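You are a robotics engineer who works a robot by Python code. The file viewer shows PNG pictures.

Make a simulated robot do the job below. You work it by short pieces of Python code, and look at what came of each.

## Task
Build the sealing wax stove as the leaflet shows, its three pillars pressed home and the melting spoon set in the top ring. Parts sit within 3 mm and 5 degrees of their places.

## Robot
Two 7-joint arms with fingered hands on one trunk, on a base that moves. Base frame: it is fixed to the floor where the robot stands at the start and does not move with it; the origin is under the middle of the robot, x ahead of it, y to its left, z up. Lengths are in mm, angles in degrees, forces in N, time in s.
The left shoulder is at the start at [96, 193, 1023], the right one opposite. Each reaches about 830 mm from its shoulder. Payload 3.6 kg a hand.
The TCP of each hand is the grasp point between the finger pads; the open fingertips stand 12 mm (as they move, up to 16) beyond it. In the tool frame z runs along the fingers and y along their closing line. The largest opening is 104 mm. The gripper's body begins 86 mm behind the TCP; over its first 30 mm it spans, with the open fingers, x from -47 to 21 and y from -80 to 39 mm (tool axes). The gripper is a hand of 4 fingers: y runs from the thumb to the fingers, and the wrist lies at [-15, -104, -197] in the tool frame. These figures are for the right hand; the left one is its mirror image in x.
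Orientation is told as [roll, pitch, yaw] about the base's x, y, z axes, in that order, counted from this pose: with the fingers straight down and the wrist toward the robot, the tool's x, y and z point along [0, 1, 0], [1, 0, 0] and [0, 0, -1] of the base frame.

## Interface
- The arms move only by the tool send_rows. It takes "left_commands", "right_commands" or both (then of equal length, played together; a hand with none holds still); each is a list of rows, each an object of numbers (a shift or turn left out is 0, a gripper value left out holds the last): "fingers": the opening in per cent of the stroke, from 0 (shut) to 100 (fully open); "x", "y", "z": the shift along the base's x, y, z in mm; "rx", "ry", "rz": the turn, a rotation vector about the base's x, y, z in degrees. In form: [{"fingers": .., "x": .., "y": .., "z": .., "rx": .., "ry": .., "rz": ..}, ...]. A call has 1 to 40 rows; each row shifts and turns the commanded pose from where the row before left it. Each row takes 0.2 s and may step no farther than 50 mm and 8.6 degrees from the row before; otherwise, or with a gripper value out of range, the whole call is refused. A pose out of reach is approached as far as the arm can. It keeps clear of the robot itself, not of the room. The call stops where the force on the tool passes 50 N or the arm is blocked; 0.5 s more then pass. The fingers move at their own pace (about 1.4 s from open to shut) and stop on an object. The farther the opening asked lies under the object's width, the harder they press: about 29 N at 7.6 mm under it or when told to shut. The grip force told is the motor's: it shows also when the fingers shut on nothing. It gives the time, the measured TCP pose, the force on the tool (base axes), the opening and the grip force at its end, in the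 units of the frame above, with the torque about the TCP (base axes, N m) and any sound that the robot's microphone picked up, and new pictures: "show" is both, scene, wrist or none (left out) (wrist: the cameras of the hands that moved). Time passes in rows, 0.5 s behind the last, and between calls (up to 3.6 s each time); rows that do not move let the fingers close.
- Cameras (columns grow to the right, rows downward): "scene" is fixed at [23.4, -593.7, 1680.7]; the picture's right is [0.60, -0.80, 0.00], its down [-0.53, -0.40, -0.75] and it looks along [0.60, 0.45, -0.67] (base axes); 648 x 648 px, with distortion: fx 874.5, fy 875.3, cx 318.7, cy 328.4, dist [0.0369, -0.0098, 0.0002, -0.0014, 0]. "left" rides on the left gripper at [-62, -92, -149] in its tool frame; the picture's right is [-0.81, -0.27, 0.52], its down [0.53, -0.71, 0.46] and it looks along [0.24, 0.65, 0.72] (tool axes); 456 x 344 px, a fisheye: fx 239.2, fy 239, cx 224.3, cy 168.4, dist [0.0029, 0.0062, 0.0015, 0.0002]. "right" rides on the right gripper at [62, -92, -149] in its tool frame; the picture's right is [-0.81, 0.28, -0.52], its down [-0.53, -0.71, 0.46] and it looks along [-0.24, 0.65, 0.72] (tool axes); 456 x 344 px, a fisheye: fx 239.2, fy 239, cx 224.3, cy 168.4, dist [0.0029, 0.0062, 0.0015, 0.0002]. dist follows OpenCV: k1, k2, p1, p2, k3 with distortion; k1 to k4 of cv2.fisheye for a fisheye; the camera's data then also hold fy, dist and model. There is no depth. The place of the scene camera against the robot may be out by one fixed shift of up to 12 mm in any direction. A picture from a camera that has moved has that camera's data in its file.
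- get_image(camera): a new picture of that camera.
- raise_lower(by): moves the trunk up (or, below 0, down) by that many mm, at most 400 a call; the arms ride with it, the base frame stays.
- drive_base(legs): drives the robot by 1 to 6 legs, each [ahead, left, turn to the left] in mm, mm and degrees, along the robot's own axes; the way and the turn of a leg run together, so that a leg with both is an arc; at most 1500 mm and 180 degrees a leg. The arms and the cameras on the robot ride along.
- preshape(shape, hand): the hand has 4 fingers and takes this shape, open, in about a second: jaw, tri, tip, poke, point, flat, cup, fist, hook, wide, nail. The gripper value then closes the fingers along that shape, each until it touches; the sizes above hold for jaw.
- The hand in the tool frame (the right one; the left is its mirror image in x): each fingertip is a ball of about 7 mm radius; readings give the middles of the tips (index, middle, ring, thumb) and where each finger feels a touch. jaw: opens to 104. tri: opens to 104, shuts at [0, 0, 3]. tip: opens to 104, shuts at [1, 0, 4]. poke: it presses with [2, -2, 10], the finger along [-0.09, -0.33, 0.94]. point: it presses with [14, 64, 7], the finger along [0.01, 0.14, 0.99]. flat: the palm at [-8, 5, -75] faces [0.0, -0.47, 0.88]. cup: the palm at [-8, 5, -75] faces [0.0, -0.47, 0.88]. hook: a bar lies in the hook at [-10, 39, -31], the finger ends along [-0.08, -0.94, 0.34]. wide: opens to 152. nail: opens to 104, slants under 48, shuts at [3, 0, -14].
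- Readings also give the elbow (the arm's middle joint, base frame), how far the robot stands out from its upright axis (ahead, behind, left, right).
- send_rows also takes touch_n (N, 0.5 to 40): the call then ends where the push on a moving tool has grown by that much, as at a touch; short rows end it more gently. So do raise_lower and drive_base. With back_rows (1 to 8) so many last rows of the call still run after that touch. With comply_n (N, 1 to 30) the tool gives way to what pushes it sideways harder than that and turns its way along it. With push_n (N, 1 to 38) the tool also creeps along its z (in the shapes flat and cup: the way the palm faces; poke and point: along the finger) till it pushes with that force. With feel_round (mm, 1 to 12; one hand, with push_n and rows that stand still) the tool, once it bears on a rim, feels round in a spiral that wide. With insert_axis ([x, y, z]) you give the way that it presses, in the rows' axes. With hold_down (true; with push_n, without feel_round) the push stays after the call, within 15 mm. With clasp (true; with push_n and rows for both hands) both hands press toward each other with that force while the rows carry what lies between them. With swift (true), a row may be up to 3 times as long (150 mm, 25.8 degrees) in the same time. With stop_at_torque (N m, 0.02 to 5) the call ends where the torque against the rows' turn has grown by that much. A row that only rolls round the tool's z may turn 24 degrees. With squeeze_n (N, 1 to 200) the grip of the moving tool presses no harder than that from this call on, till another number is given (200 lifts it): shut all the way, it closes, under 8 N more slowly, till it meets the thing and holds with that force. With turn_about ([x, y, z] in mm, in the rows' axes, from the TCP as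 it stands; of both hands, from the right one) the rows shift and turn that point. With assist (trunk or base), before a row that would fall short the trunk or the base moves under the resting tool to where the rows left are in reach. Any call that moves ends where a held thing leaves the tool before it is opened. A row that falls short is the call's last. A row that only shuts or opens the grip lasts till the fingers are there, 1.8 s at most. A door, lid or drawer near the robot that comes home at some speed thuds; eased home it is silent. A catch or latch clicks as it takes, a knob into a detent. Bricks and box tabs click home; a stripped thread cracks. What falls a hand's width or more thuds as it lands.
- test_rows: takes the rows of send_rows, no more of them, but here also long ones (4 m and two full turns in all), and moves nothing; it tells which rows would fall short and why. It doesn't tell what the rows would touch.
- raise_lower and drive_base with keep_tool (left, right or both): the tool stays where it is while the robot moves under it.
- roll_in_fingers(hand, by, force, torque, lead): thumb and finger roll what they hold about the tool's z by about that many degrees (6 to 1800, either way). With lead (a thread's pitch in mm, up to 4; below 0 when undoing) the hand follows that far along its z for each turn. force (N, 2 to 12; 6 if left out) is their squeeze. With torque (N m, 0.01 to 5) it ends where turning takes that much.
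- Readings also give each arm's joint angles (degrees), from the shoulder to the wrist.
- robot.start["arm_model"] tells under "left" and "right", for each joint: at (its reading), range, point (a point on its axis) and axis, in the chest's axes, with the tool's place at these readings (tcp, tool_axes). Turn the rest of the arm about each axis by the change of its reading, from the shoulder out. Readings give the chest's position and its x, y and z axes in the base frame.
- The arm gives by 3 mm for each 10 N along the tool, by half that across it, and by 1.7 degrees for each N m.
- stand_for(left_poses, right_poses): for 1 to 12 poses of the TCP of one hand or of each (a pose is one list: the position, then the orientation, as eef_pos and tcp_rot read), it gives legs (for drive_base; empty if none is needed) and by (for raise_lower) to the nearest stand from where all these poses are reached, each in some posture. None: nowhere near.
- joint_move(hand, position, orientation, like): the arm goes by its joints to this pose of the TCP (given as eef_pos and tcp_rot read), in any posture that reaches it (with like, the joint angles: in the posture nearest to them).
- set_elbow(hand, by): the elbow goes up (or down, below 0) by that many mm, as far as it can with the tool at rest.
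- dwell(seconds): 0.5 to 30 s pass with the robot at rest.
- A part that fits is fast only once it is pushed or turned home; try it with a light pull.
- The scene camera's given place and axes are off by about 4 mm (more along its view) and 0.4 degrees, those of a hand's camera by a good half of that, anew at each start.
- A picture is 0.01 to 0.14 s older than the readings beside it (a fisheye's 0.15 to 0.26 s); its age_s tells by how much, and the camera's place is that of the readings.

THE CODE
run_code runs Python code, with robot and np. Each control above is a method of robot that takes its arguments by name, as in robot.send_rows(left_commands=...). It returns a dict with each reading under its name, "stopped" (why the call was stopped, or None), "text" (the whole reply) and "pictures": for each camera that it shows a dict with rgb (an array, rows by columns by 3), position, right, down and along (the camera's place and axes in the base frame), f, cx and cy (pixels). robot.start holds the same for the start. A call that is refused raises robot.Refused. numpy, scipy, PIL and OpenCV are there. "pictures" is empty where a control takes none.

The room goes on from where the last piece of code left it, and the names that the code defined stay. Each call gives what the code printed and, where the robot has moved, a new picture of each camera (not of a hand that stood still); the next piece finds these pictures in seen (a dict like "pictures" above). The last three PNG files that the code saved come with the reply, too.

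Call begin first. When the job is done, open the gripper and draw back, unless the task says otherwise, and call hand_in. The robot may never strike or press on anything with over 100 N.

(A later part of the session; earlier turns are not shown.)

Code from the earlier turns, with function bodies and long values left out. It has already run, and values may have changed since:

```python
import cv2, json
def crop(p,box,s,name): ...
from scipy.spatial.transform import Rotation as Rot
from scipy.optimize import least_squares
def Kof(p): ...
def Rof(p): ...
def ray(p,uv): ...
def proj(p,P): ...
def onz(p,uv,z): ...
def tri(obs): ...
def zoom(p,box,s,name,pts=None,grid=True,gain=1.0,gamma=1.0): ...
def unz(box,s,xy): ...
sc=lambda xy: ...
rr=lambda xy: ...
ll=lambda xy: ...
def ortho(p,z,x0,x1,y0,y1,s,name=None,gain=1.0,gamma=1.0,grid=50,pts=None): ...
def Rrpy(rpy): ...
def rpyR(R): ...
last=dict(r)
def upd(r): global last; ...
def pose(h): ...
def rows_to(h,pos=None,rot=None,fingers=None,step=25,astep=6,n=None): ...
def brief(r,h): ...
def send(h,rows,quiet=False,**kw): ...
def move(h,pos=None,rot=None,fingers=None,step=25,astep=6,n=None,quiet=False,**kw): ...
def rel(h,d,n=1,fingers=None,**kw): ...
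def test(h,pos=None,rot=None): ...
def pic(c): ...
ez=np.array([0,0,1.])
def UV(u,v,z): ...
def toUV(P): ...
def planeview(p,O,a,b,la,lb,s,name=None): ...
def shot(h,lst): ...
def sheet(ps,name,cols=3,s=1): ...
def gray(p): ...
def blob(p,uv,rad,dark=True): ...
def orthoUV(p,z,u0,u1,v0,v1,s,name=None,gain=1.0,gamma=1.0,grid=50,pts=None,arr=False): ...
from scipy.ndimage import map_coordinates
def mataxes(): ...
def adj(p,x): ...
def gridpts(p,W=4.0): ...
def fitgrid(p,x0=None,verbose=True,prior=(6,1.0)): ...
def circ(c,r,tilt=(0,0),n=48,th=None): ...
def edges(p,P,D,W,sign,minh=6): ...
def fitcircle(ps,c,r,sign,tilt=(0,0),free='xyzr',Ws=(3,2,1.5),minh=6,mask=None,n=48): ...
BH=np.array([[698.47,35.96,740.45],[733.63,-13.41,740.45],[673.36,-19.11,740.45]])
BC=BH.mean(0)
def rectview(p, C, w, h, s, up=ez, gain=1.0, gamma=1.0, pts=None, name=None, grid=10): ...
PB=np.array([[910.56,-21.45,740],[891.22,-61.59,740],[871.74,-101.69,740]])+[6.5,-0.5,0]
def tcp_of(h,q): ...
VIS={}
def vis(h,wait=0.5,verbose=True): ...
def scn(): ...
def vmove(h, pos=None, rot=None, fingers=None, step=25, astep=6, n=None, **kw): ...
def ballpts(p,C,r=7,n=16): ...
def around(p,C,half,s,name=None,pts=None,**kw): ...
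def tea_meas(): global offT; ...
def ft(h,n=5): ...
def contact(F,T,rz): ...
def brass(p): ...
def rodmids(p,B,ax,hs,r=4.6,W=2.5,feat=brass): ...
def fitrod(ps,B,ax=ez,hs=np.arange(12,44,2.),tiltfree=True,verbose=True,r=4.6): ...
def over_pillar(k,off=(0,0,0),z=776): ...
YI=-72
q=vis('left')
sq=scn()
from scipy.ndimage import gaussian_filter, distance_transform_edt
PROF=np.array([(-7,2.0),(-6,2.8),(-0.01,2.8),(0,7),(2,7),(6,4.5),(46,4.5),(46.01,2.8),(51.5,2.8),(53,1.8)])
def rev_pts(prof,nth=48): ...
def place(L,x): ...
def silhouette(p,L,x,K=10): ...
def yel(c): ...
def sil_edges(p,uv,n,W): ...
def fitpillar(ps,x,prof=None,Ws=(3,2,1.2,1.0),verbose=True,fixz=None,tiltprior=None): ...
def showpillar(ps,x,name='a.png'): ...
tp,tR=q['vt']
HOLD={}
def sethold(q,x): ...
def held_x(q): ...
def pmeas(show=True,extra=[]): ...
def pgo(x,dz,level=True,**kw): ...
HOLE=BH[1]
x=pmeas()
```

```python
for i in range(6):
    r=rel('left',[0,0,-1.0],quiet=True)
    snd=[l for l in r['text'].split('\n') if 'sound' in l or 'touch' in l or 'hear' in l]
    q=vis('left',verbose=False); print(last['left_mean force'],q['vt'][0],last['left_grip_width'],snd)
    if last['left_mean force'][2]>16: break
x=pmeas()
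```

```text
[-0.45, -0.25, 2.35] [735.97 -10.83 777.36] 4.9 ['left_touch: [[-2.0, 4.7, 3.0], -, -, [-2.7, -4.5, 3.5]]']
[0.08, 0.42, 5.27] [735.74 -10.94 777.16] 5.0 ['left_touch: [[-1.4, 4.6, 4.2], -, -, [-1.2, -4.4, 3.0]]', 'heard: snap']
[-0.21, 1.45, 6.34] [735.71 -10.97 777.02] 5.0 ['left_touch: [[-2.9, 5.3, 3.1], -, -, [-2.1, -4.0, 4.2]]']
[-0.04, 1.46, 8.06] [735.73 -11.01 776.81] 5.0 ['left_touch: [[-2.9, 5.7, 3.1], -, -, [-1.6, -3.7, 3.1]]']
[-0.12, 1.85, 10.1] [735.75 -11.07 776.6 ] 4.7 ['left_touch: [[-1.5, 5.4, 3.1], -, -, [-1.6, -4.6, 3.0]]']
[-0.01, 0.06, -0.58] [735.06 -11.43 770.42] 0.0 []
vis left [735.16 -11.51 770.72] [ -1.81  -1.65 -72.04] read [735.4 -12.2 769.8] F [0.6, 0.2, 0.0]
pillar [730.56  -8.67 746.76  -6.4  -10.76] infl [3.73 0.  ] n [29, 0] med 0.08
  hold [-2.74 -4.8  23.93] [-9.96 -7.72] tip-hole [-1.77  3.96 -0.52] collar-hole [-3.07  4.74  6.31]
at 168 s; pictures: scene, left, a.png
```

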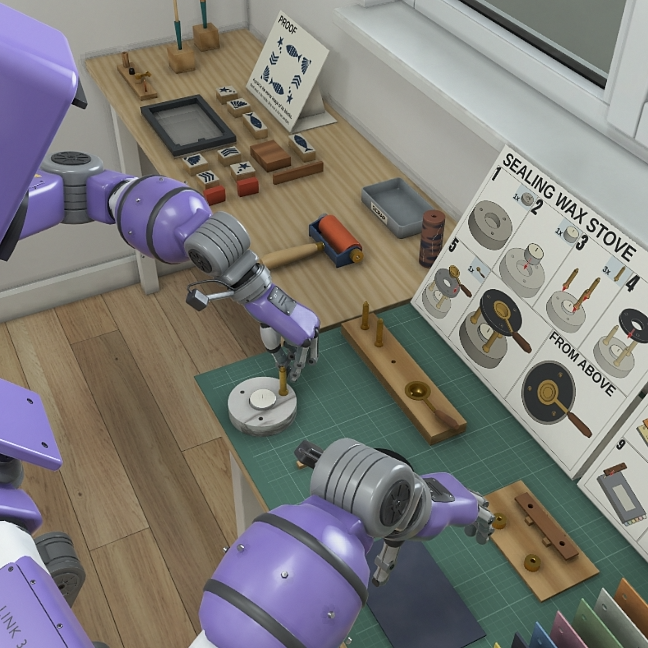

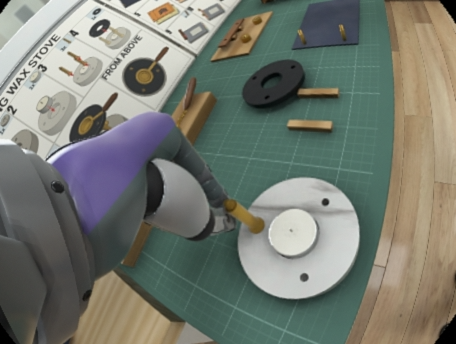

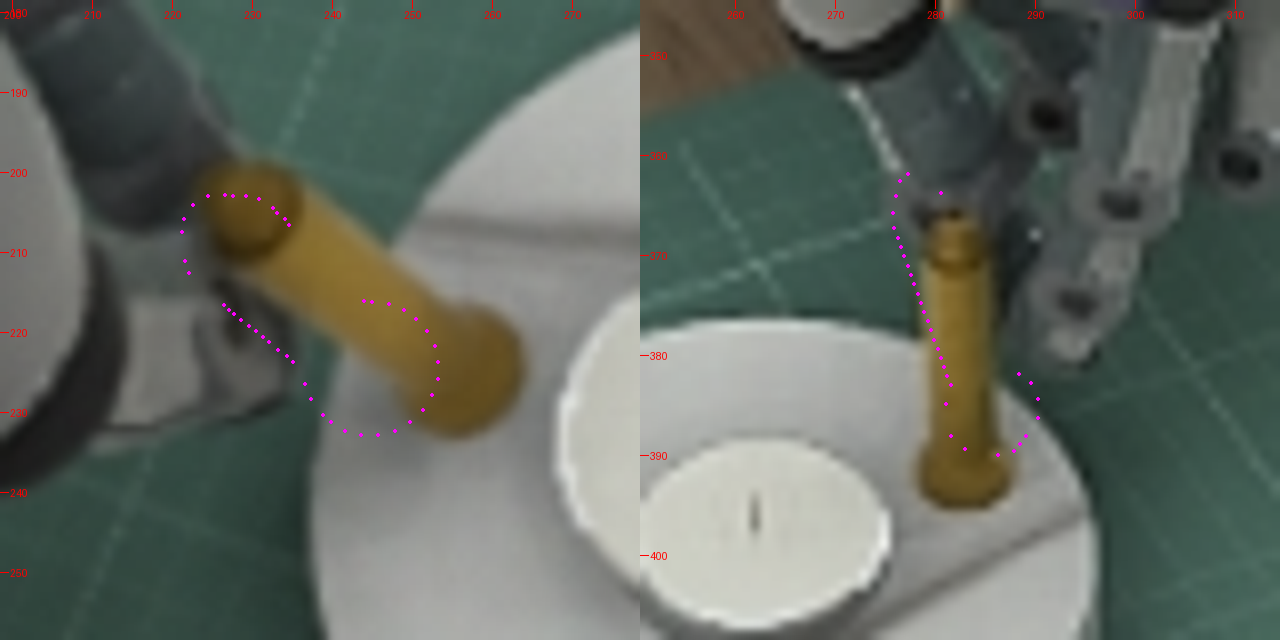

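```python
tR=VIS['left']['vt'][1]
rel('left',tR[:,0]*6,n=2,touch_n=4)
rel('left',[0,0,50],n=4)
q=vis('left'); sq=scn()
def base_meas(ps,guess,holes=(0,2)):
    global BC,BH,BANG
    xb=fitcircle(ps,guess,50.15,-1,free='xy',Ws=(5,3,1.5)); c=xb[:3]
    angs=[]
    for k in holes:
        g=BH[k]-BC+c; P=[]
        for p in ps:
            uv=blob(p,proj(p,g),3.0 if p['model']=='fisheye' else 2.3)
            if uv is not None: P.append(onz(p,uv,c[2]))
        print(k,np.array(P)); d=np.mean(P,0)-c; print('  r',np.linalg.norm(d))
        angs.append((np.degrees(np.arctan2(d[1],d[0]))-(120,0,-120)[k]+180)%360-180)
    print('centre',c,'angles',angs); return c,angs
BC0=BC.copy(); BH0=BH.copy(); d=BH0[1]-BC0; print('orig ang',np.degrees(np.arctan2(d[1],d[0])))
c,angs=base_meas([q,sq],BC+[-10,2,0])
x=fitpillar([q,sq],np.r_[c+BH0[1]-BC0,0,0]); showpillar([q,sq],x)
```

```text
t=168.3 left: pos [735.5, -12.2, 769.9] rot [-1.8, -1.6, -72.0] F [0.1, 0.6, 0.4] T [0.0, 0.02, 0.04] w 0.0 gf 18.1 stopped=stopped in row 1 (left hand): the held thing left the tool; the commanded pose is now the measured one left joints allow a turn about the tool's z of: [180.0, -150.0] | stopped in row 1 (left hand): the held thing left the tool; the commanded pose is now the measured one
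t=169.6 left: pos [736.5, -14.2, 819.9] rot [-1.9, -1.6, -72.1] F [-0.1, 0.4, 0.5] T [0.04, -0.01, 0.07] w 0.0 gf 17.7 stopped=None left joints allow a turn about the tool's z of: [180.0, -150.0]
vis left [735.38 -11.71 821.21] [ -1.87  -1.62 -72.05] read [736.2 -13.7 819.7] F [0.2, -0.6, -0.4]
orig ang -24.589444034646583
circle [691.17   5.42 740.45  50.15   0.     0.  ] n 94 med 0.11
0 [[687.6   40.28 740.45]
 [687.39  40.16 740.45]]
  r 34.99623506004318
2 [[663.01 -14.98 740.45]
 [663.01 -15.22 740.45]]
  r 34.840716001330904
centre [691.17   5.42 740.45] angles [np.float64(-23.97578064641081), np.float64(-23.917247159353877)]
pillar [723.26  -8.92 740.7   -0.27  -0.57] infl [-0.05 -0.  ] n [72, 68] med 0.13
at 170 s; pictures: scene, left, a.png
```

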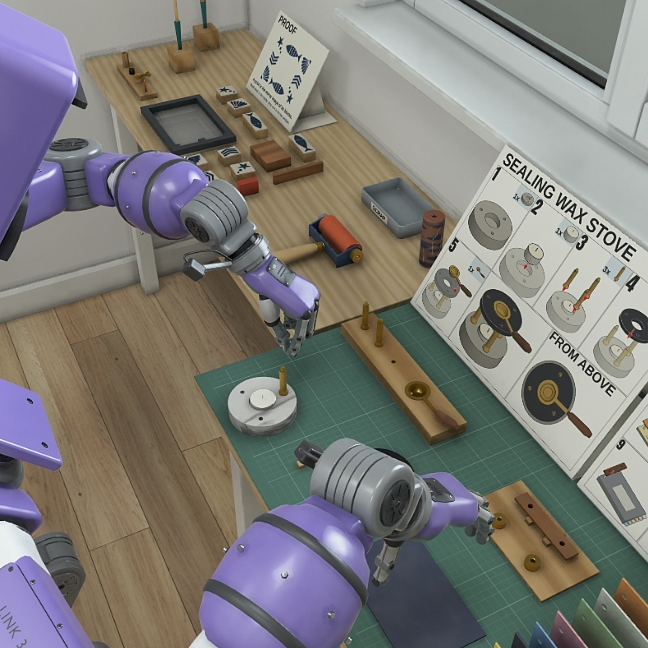

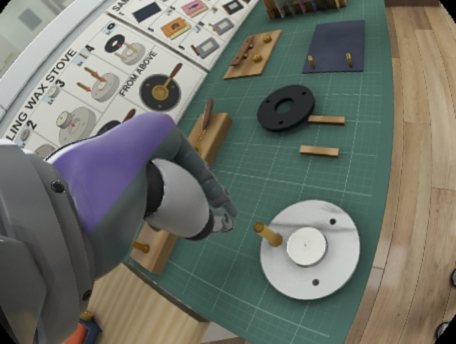

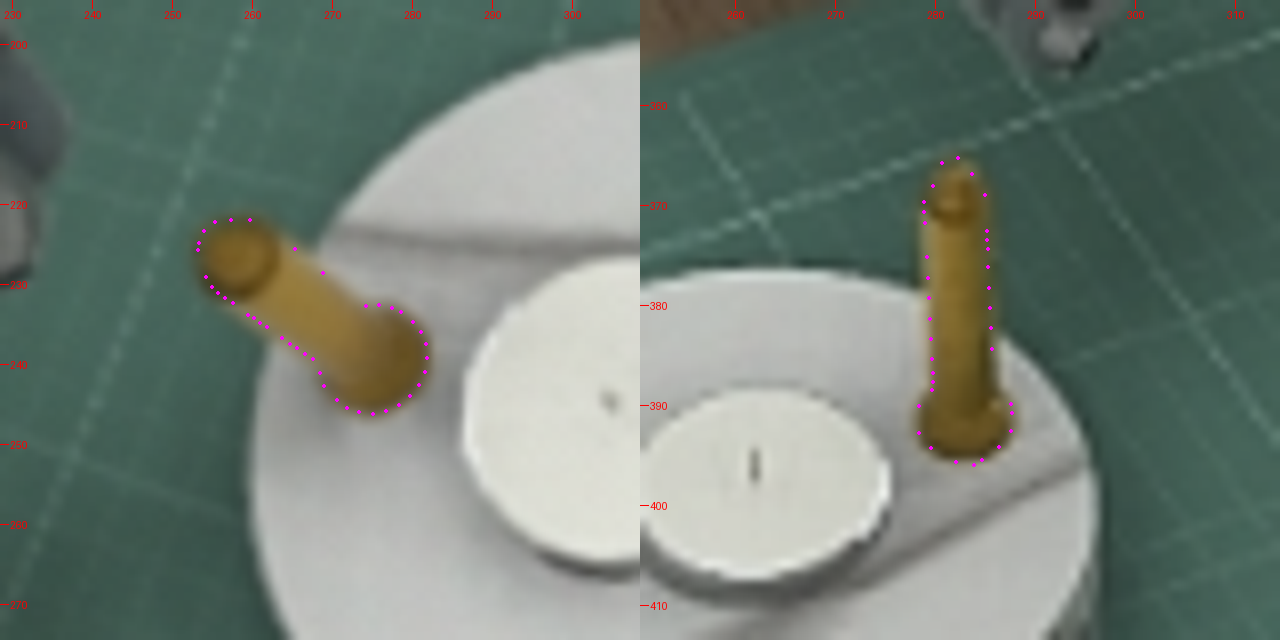

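```python
def setbase(c,ang):
    global BC,BH,BANG
    BC=np.array(c); BANG=ang
    BH=np.array([BC+35*np.array([np.cos(np.radians(ang+a)),np.sin(np.radians(ang+a)),0]) for a in(120,0,-120)])
setbase(c,np.mean(angs)); print(BH)
vmove('left',[800,-30,835],[0,0,-45],fingers=28,step=20,quiet=True); vis('left',verbose=False)
q=over_pillar(1,off=(1.5,0,0))
r=send('left',[dict(fingers=0)],squeeze_n=5); print(r['left_fingertips'])
F,T=ft('left',2); print(F,T,last['left_grip_width'],[l for l in last['text'].split('\n') if 'touch' in l])
q=vis('left'); sq=scn(); C=q['vt'][0]; print((PB[1]-C)@q['vt'][1])
sheet([around(sq,C,40,8),around(q,C,53,6)],'a.png',cols=2)
```

```text
[[687.48  40.22 740.45]
 [723.16  -8.79 740.45]
 [662.87 -15.18 740.45]]
vis left [897.98 -62.28 827.8 ] [ -0.     0.31 -26.75] read [898.5 -62.6 826.4] F [-1.0, 0.0, -0.1]
vis left [897.22 -63.85 798.2 ] [ -0.19  -0.07 -26.26] read [897.4 -64.7 798.4] F [0.4, -0.3, 1.0]
t=177.5 left: pos [895.4, -63.2, 775.7] rot [0.1, -0.2, -26.3] F [0.2, -0.2, -0.2] T [0.03, 0.01, 0.0] w 29.0 gf 0.1 stopped=None left joints allow a turn about the tool's z of: [70.0, -60.0]
vis left [895.56 -63.79 776.22] [  0.26  -0.28 -26.27] read [895.4 -63.2 775.4] F [-0.3, 0.1, 0.6]
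vis left [896.12 -64.68 776.33] [  0.27  -0.28 -26.27] read [895.5 -65.4 776.9] F [0.9, 0.1, -0.4]
vis left [897.18 -63.94 774.95] [  0.27  -0.28 -26.27] read [896.4 -63.3 774.4] F [-0.4, -0.3, -0.4]
vis left [897.2  -63.95 776.04] [  0.28  -0.28 -26.27] read [897.7 -64.3 775.5] F [-1.0, 0.2, -0.2]
vis left [895.83 -63.75 777.08] [  0.27  -0.28 -26.27] read [896.1 -64.1 776.5] F [0.5, -0.2, 0.4]
target [896.46 -63.77   0.  ]
t=183.7 left: pos [896.1, -64.1, 776.6] rot [0.1, -0.3, -26.3] F [0.4, 0.6, 0.6] T [0.01, -0.01, 0.02] w 3.2 gf 4.9 stopped=None left joints allow a turn about the tool's z of: [70.0, -60.0] | left_mean force: [0.2, -0.04, 0.33] | left_touch: [[0.5, 7.0, 4.3], -, -, [0.9, -3.8, 4.0]]
[[-0.9, 11.8, 4.8], [9.0, -2.8, -52.0], [24.6, -7.1, -60.3], [0.0, -8.3, 2.5]]
[ 0.32 -0.35  0.33] [0.   0.01 0.01] 2.7 ['left_touch: [[1.5, 6.8, 3.9], -, -, [0.2, -3.3, 4.1]]']
vis left [895.83 -63.79 777.17] [  0.27  -0.3  -26.28] read [896.1 -64.1 776.6] F [0.6, 0.0, -0.1]
[ 1.61  0.35 40.18]
at 185 s; pictures: scene, left, a.png
```

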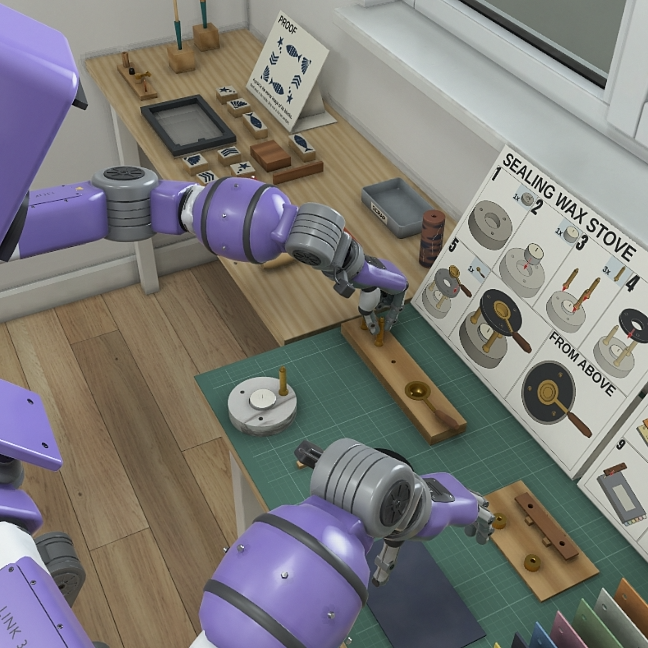

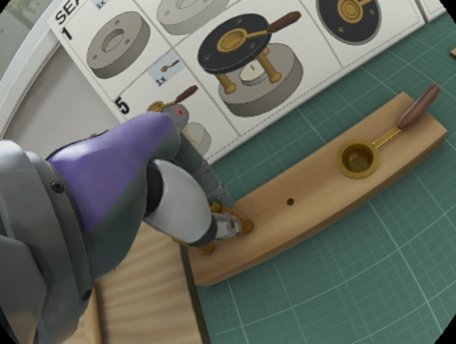

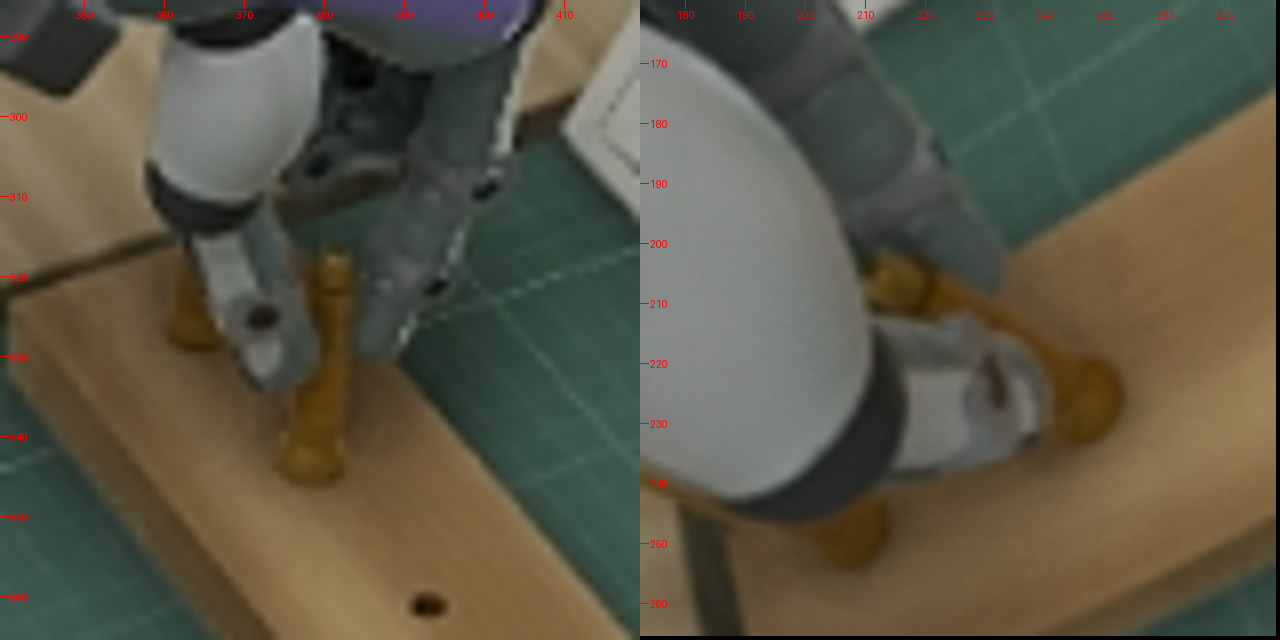

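```python
r=send('left',[dict(fingers=0)],squeeze_n=15); print(r['left_fingertips'])
F,T=ft('left',2); print(F,T,last['left_grip_width'],[l for l in last['text'].split('\n') if 'touch' in l])
r=send('left',[dict(z=2.5) for _ in range(8)],touch_n=6)
assert r['stopped'] is None and r['left_grip_width']>1.5
rel('left',[0,0,50],n=4,quiet=True); vis('left',verbose=False)
HOLE=BH[0]
vmove('left',[790,-10,850],[0,0,-45],step=15,quiet=True); vis('left',verbose=False)
vmove('left',np.r_[HOLE[:2],850],[0,0,YI],step=15,quiet=True); vis('left',verbose=False)
vmove('left',np.r_[HOLE[:2],802],[0,0,YI],step=10,touch_n=3); q=vis('left'); sq=scn()
tp,tR=q['vt']
x=fitpillar([q,sq],np.r_[tp+tR@[1,0.5,38.5],0,0]); showpillar([q,sq],x); sethold(q,x); print(HOLD)
```

```text
t=185.9 left: pos [896.1, -64.0, 776.3] rot [0.1, -0.2, -26.3] F [-0.2, -0.3, 0.0] T [-0.06, 0.02, 0.0] w 3.3 gf 7.3 stopped=None left joints allow a turn about the tool's z of: [70.0, -60.0] | left_mean force: [0.25, -0.18, 0.37] | left_touch: [[-2.1, 5.3, 3.5], -, -, [1.9, -2.7, 2.3]]
[[-5.9, 9.0, 4.2], [8.3, -1.7, -57.9], [24.8, -4.2, -64.9], [3.4, -7.0, 3.2]]
[-0.01 -0.18  0.3 ] [-0.01 -0.02  0.01] 3.3 ['left_touch: [[0.0, 5.8, 3.5], -, -, [-0.3, -3.1, 3.9]]']
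t=189.0 left: pos [896.4, -62.3, 795.5] rot [0.2, -0.2, -26.9] F [-0.3, -0.3, -0.1] T [0.01, 0.0, -0.03] w 1.6 gf 6.3 stopped=None left joints allow a turn about the tool's z of: [80.0, -70.0] | left_touch: [[-0.3, 6.2, 3.8], -, -, [1.3, -3.1, 3.5]]
t=197.9 left: pos [687.0, 37.2, 801.7] rot [0.0, 0.3, -72.0] F [-0.2, 0.0, -0.7] T [0.03, -0.01, 0.0] w 1.3 gf 6.5 stopped=None left joints allow a turn about the tool's z of: [200.0, -130.0] | left_touch: [[-0.1, 6.3, 3.5], -, -, [1.0, -3.6, 4.4]]
vis left [685.58  39.08 802.04] [ -0.01   0.27 -71.99] read [687.1  37.3 801.9] F [0.4, 0.4, -1.0]
pillar [689.57  38.43 763.45   1.64   1.32] infl [-0.1   0.03] n [39, 55] med 0.11
{'c': array([ 3.6 ,  2.04, 38.58]), 'a': array([ 0.01,  0.03, -1.  ])}
at 198 s; pictures: scene, left, a.png
```

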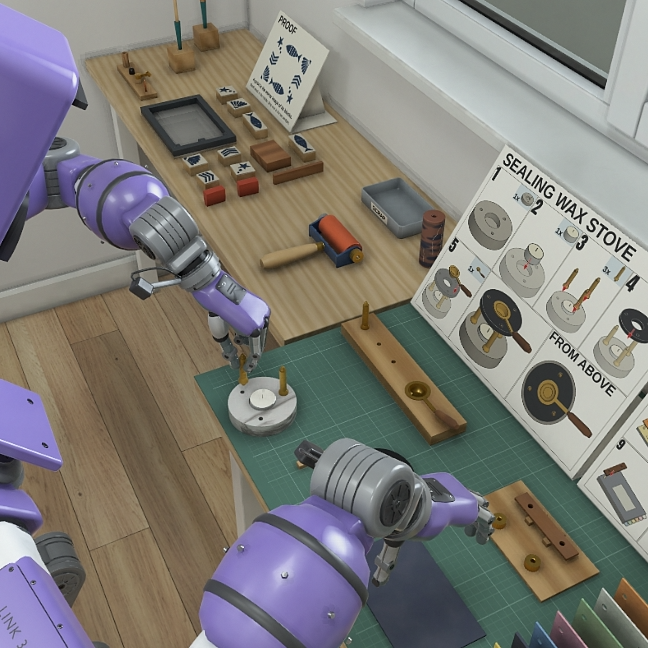

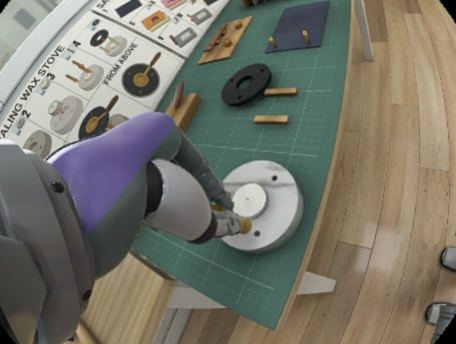

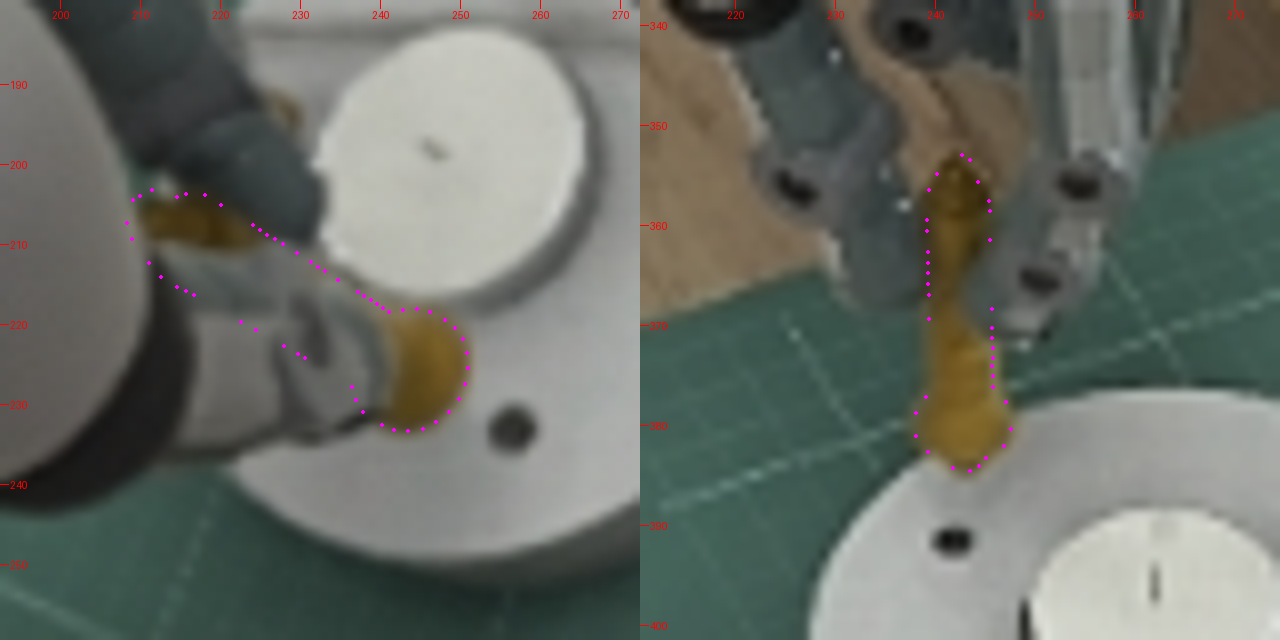

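```python
pgo(x,10,step=5,touch_n=3); x=pmeas()
```

```text
t=199.5 left: pos [684.5, 41.3, 787.8] rot [0.7, -1.8, -72.0] F [0.4, 0.0, -0.3] T [0.04, 0.01, -0.04] w 1.3 gf 6.6 stopped=None left joints allow a turn about the tool's z of: [210.0, -120.0] | left_touch: [[0.1, 6.0, 4.0], -, -, [1.1, -3.0, 4.0]]
vis left [683.64  42.9  788.28] [  0.78  -1.86 -72.03] read [684.3  41.3 787.9] F [-0.1, 0.6, 0.4]
pillar [688.14  40.88 749.45  -0.29  -0.06] infl [-0.16 -0.1 ] n [39, 59] med 0.15
  hold [ 3.12  2.05 38.96] [0.82 1.57] tip-hole [0.67 0.62 2.  ] collar-hole [0.66 0.66 9.  ]
at 200 s; pictures: scene, left, a.png
```

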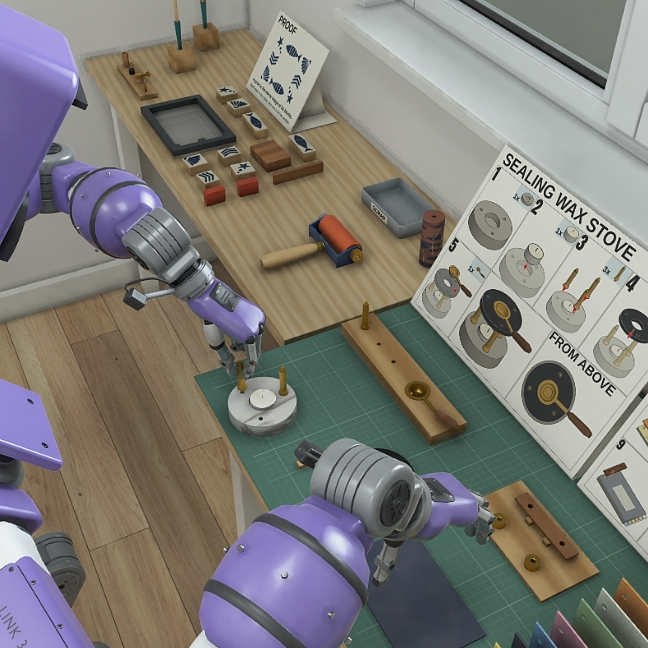

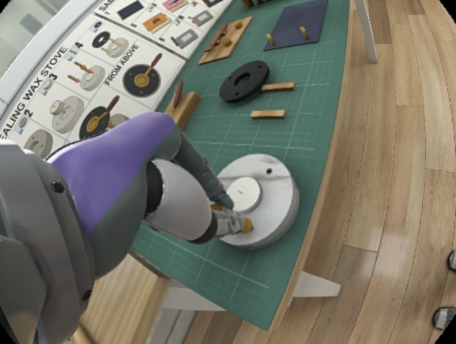

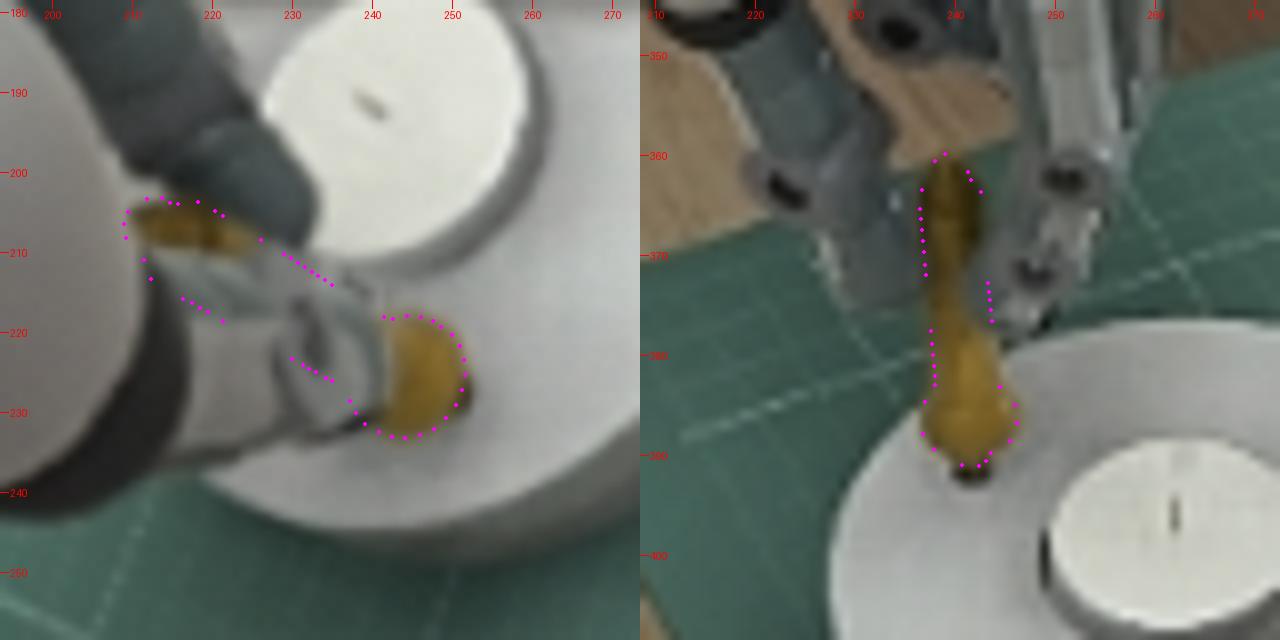

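```python
rel('left',[-0.6,-0.6,0],touch_n=2); x=pmeas(False)
e=HOLE-place(np.array([[0,0,-7.]]),x)[0]
if np.linalg.norm(e[:2])>0.7:
    rel('left',[e[0]*0.7,e[1]*0.7,0],touch_n=2); x=pmeas(False)
n=int(np.ceil((x[2]-HOLE[2])/0.8))
send('left',[dict(z=-0.8) for _ in range(n)],touch_n=2); x=pmeas()
```

```text
t=200.7 left: pos [682.1, 40.5, 790.1] rot [0.7, -1.8, -72.1] F [-0.3, 0.1, -1.0] T [0.01, -0.02, 0.0] w 2.5 gf 7.3 stopped=None left joints allow a turn about the tool's z of: [210.0, -120.0] | left_touch: [[-0.8, 6.5, 4.2], -, -, [1.3, -3.4, 3.7]]
vis left [682.28  42.32 789.35] [  0.78  -1.87 -72.04] read [682.4  40.2 789.6] F [0.1, -0.7, 0.1]
pillar [686.88  40.58 750.51   0.13  -0.08] infl [-0.14 -0.08] n [45, 58] med 0.12
  hold [ 3.31  1.8  38.97] [0.66 1.97] tip-hole [-0.59  0.37  3.06] collar-hole [-0.6   0.36 10.06]
t=204.2 left: pos [682.8, 43.0, 779.5] rot [0.7, -1.8, -72.1] F [0.4, -0.5, 0.2] T [-0.01, 0.0, 0.01] w 2.9 gf 7.4 stopped=None left joints allow a turn about the tool's z of: [210.0, -120.0] | left_touch: [[0.7, 6.2, 4.4], -, -, [0.7, -2.3, 2.7]]
vis left [682.66  43.11 779.31] [  0.79  -1.85 -72.01] read [682.7  43.  779.5] F [0.7, -0.3, 0.0]
pillar [687.7   40.71 740.99  -1.06  -0.12] infl [-0.27 -0.08] n [40, 58] med 0.15
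  hold [ 3.53  2.6  38.47] [1.  0.8] tip-hole [ 0.24  0.36 -6.46] collar-hole [0.23 0.48 0.54]
at 205 s; pictures: scene, left, a.png
```

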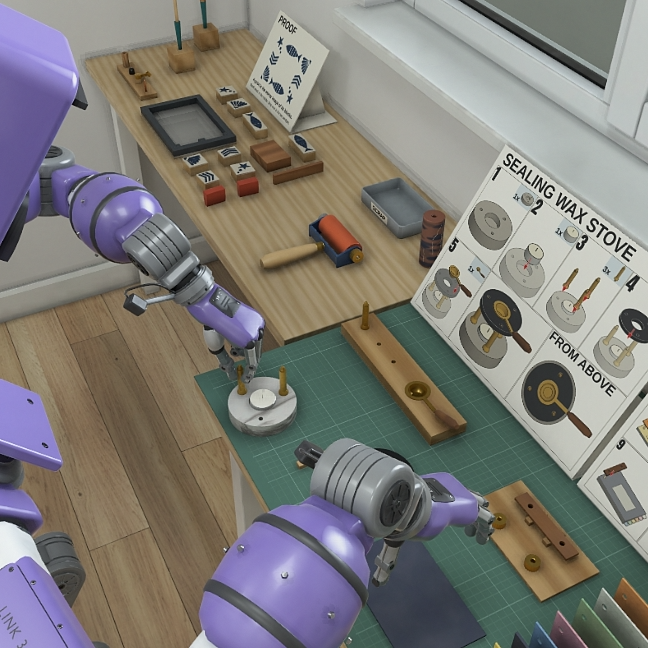

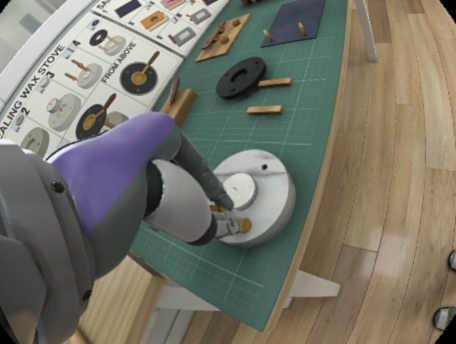

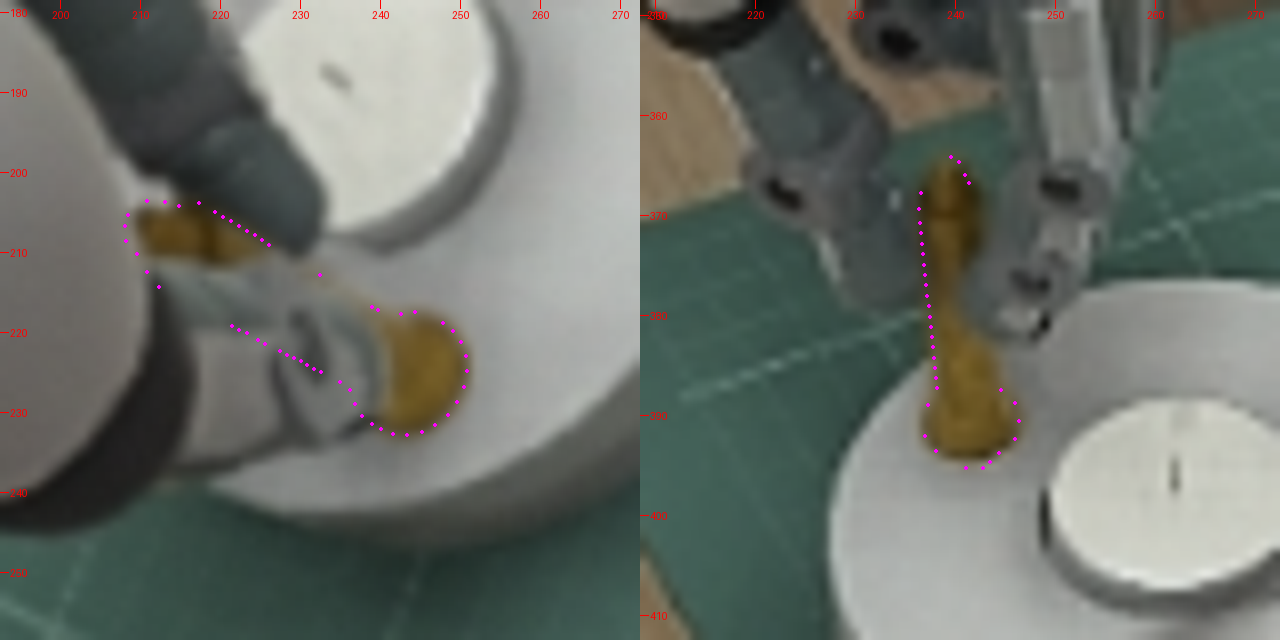

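```python
send('left',[dict(fingers=28)])
rel('left',[0,0,55],n=4,quiet=True); q=vis('left'); sq=scn()
x=fitpillar([q,sq],np.r_[HOLE,0,0]); showpillar([q,sq],x,'b.png')
vmove('left',[800,0,840],[0,0,-45],fingers=28,step=20,quiet=True); vis('left',verbose=False)
q=over_pillar(0,off=(0.5,0,0))
print((PB[0]-q['vt'][0])@q['vt'][1])
sq=scn(); C=q['vt'][0]
sheet([around(sq,C,40,8),around(q,C,53,6)],'a.png',cols=2)
```

```text
t=206.4 left: pos [682.7, 43.1, 779.6] rot [0.7, -1.8, -72.1] F [0.6, 0.7, 0.2] T [0.03, 0.0, 0.03] w 26.3 gf 0.0 stopped=None left joints allow a turn about the tool's z of: [210.0, -120.0] | left_mean force: [0.21, -0.16, -0.11]
vis left [682.2   42.57 835.04] [  0.69  -1.84 -72.07] read [682.9  40.8 834.2] F [1.1, -0.7, -0.4]
pillar [687.81  40.57 740.45   0.14  -0.53] infl [-0.27  0.04] n [69, 67] med 0.14
vis left [918.28 -24.72 824.77] [  0.26   0.3  -26.88] read [917.4 -23.9 824.1] F [-0.3, 0.1, -0.7]
vis left [917.85 -20.85 799.99] [  0.07  -0.13 -26.38] read [917.  -20.  799.5] F [-0.5, -0.9, -1.0]
t=216.4 left: pos [916.3, -22.1, 776.2] rot [-0.4, 0.0, -26.3] F [-1.0, 0.0, -0.7] T [-0.02, -0.03, 0.0] w 26.4 gf 0.1 stopped=None left joints allow a turn about the tool's z of: [70.0, -70.0]
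vis left [916.56 -22.58 776.65] [ -0.35   0.11 -26.38] read [916.2 -22.  776.1] F [0.3, -0.8, -0.7]
target [916.89 -22.72   0.  ]
[ 0.77  0.44 39.64]
at 217 s; pictures: scene, left, b.png, a.png
```

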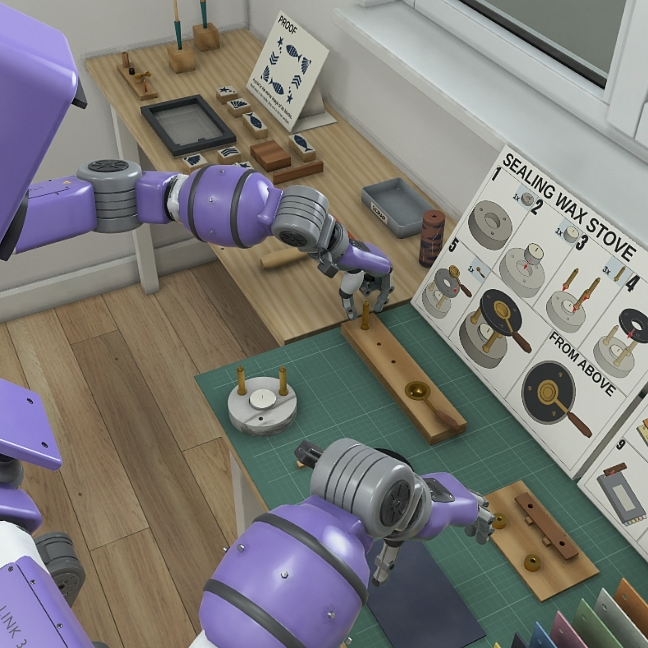

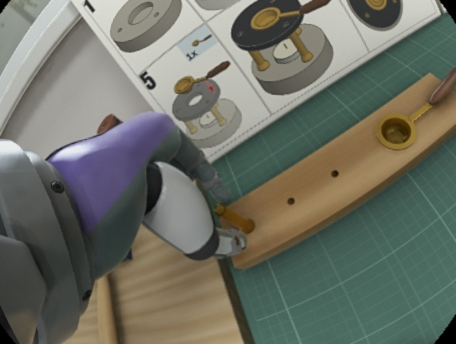

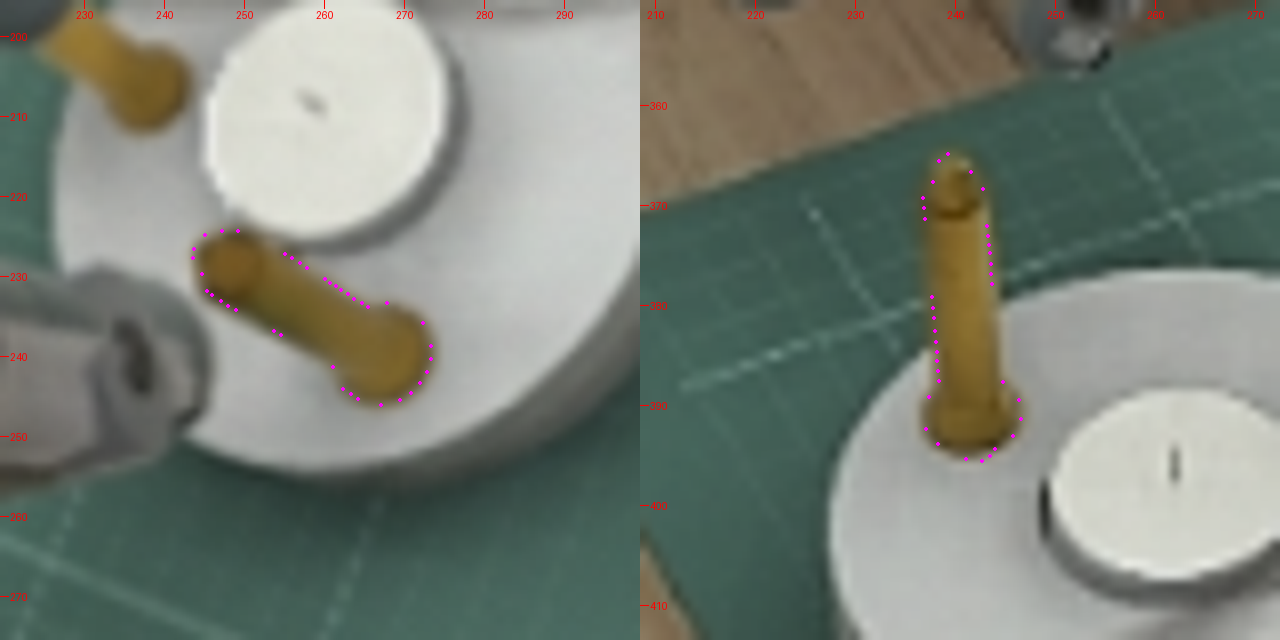

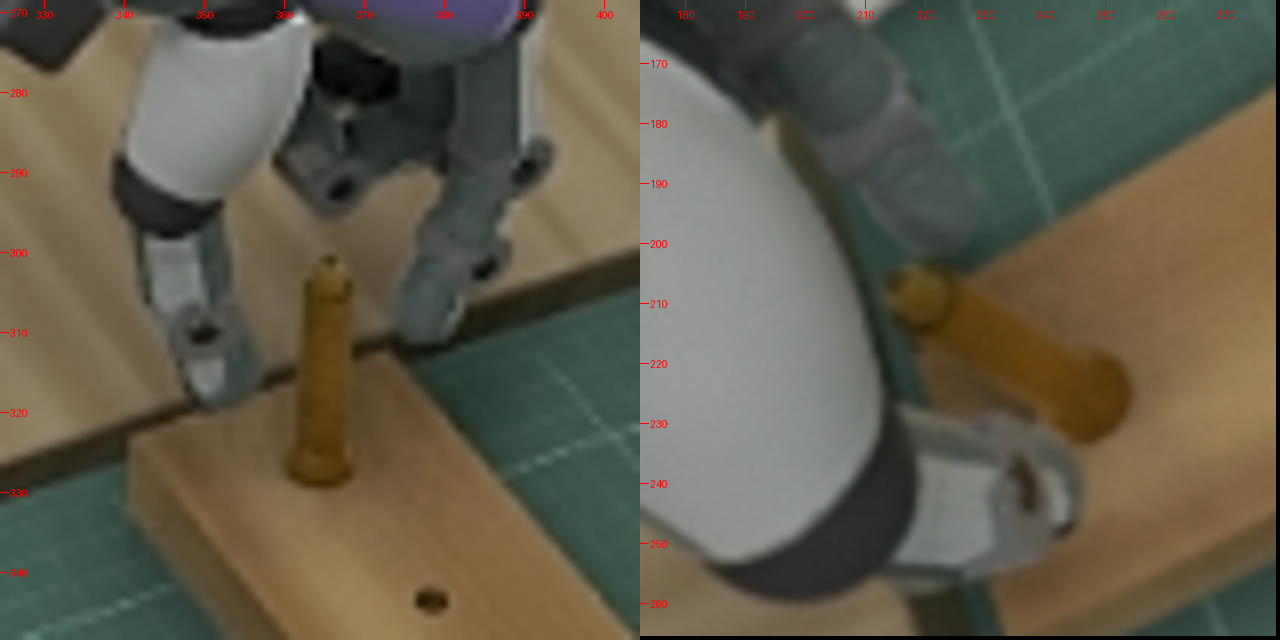

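```python
r=send('left',[dict(fingers=0)],squeeze_n=7); print(r['left_fingertips'])
F,T=ft('left',3); print(F,T,last['left_grip_width'],[l for l in last['text'].split('\n') if 'touch' in l],last['left_fingertips'])
r=send('left',[dict(z=2.5) for _ in range(8)],touch_n=6); print(r['left_fingertips'])
q=vis('left'); sq=scn(); C=q['vt'][0]-[0,0,15]
sheet([around(sq,C,40,8),around(q,C,53,6)],'a.png',cols=2)
```

```text
t=218.4 left: pos [916.3, -21.9, 776.1] rot [-0.4, 0.0, -26.3] F [0.1, -0.3, -0.3] T [0.02, -0.06, 0.02] w 0.7 gf 7.0 stopped=None left joints allow a turn about the tool's z of: [70.0, -70.0] | left_mean force: [0.13, 0.06, 0.21] | left_touch: [[-2.2, 4.7, 4.9], -, -, [-1.7, -5.4, 2.9]]
[[-2.0, 8.3, 4.7], [9.2, -2.9, -51.7], [24.9, -7.3, -60.3], [-0.1, -9.8, 3.2]]
[ 0.44 -0.09  0.12] [ 0.   -0.01  0.  ] 0.2 ['left_touch: [[-2.6, 4.7, 4.6], -, -, [-2.3, -5.0, 4.3]]'] [[-1.0, 9.2, 4.8], [9.5, -2.6, -56.4], [24.6, -4.9, -64.5], [-1.0, -10.8, 3.5]]
t=222.0 left: pos [915.2, -24.2, 796.3] rot [-0.4, 0.0, -26.3] F [0.4, 0.6, -0.5] T [-0.01, -0.04, 0.03] w 0.8 gf 3.4 stopped=None left joints allow a turn about the tool's z of: [80.0, -70.0] | left_touch: [[-1.4, 4.6, 5.4], -, -, [-2.0, -5.4, 4.2]]
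[[-1.3, 9.6, 4.7], [9.2, -3.5, -55.7], [25.4, -6.7, -62.5], [-0.8, -11.5, 2.9]]
vis left [916.12 -24.3  796.63] [ -0.37   0.12 -26.36] read [915.3 -24.3 796.4] F [0.0, -0.2, -0.8]
at 223 s; pictures: scene, left, a.png
```

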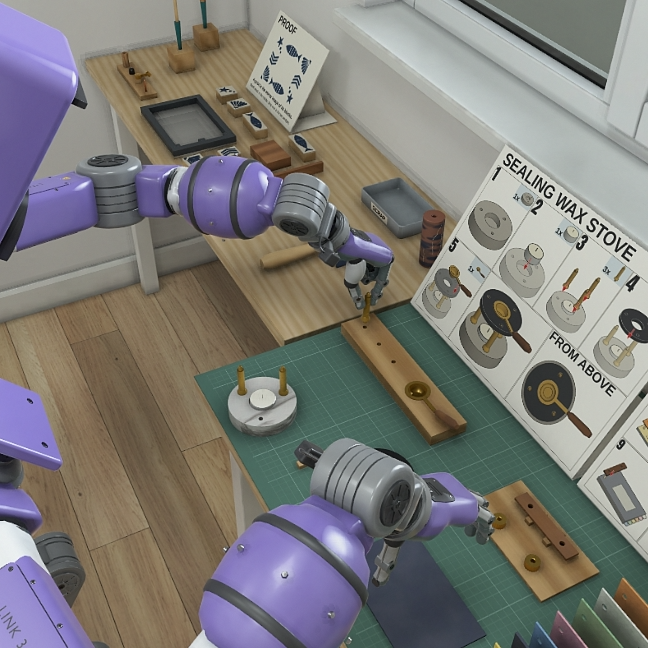

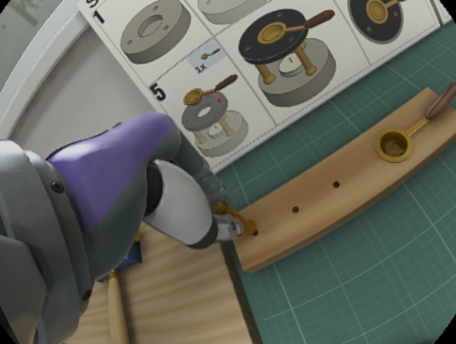

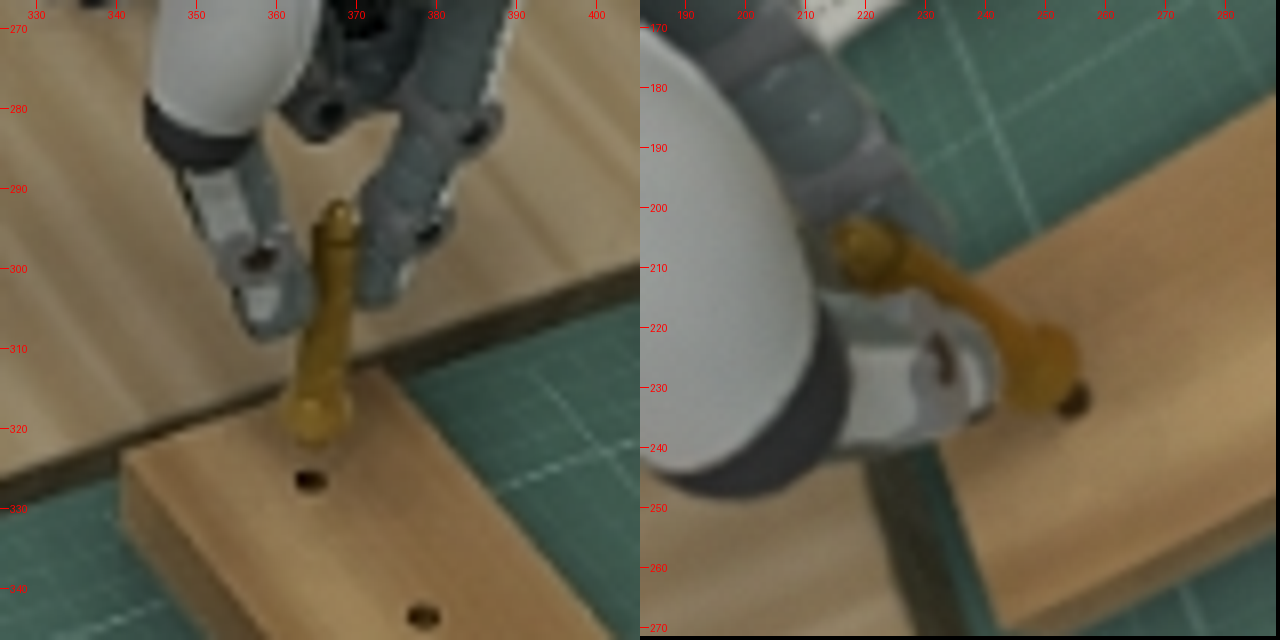

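```python
r=send('left',[dict(fingers=0)],squeeze_n=10)
rel('left',[0,0,55],n=5,quiet=True); vis('left',verbose=False)
HOLE=BH[2]
vmove('left',[780,-25,855],[0,0,-45],step=15,quiet=True); vis('left',verbose=False)
vmove('left',np.r_[HOLE[:2],855],[0,0,YI],step=15,quiet=True); vis('left',verbose=False)
vmove('left',np.r_[HOLE[:2],802],[0,0,YI],step=10,touch_n=3); q=vis('left'); sq=scn()
tp,tR=q['vt']
x=fitpillar([q,sq],np.r_[tp+tR@[-1,0,38],0,0]); showpillar([q,sq],x); sethold(q,x); print(HOLD)
xb=fitcircle([q,sq],BC,50.15,-1,free='xy')
```

```text
t=223.1 left: pos [915.2, -24.4, 796.4] rot [-0.4, 0.0, -26.3] F [-1.1, 0.7, -0.5] T [0.0, -0.03, -0.02] w 0.4 gf 4.6 stopped=None left joints allow a turn about the tool's z of: [80.0, -70.0] | left_mean force: [0.22, 0.32, -0.54] | left_touch: [[-2.4, 4.7, 4.7], -, -, [-1.6, -5.6, 3.7]]
t=233.0 left: pos [663.0, -18.6, 801.0] rot [-0.2, 0.3, -72.1] F [-0.3, 0.9, -0.5] T [0.02, -0.02, 0.01] w 0.0 gf 4.9 stopped=None left joints allow a turn about the tool's z of: [200.0, -130.0] | left_touch: [[-1.9, 5.1, 4.8], -, -, [-2.4, -4.0, 4.8]]
vis left [662.23 -16.48 802.24] [ -0.16   0.14 -72.09] read [663.1 -18.5 801.2] F [0.1, -0.6, -0.3]
pillar [661.95 -16.37 763.41   1.13  -1.57] infl [-0.11 -0.03] n [80, 61] med 0.13
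{'c': array([-0.13, -0.09, 38.83]), 'a': array([-0.03,  0.01, -1.  ])}
circle [691.22   5.42 740.45  50.15   0.     0.  ] n 79 med 0.13
at 234 s; pictures: scene, left, a.png
```

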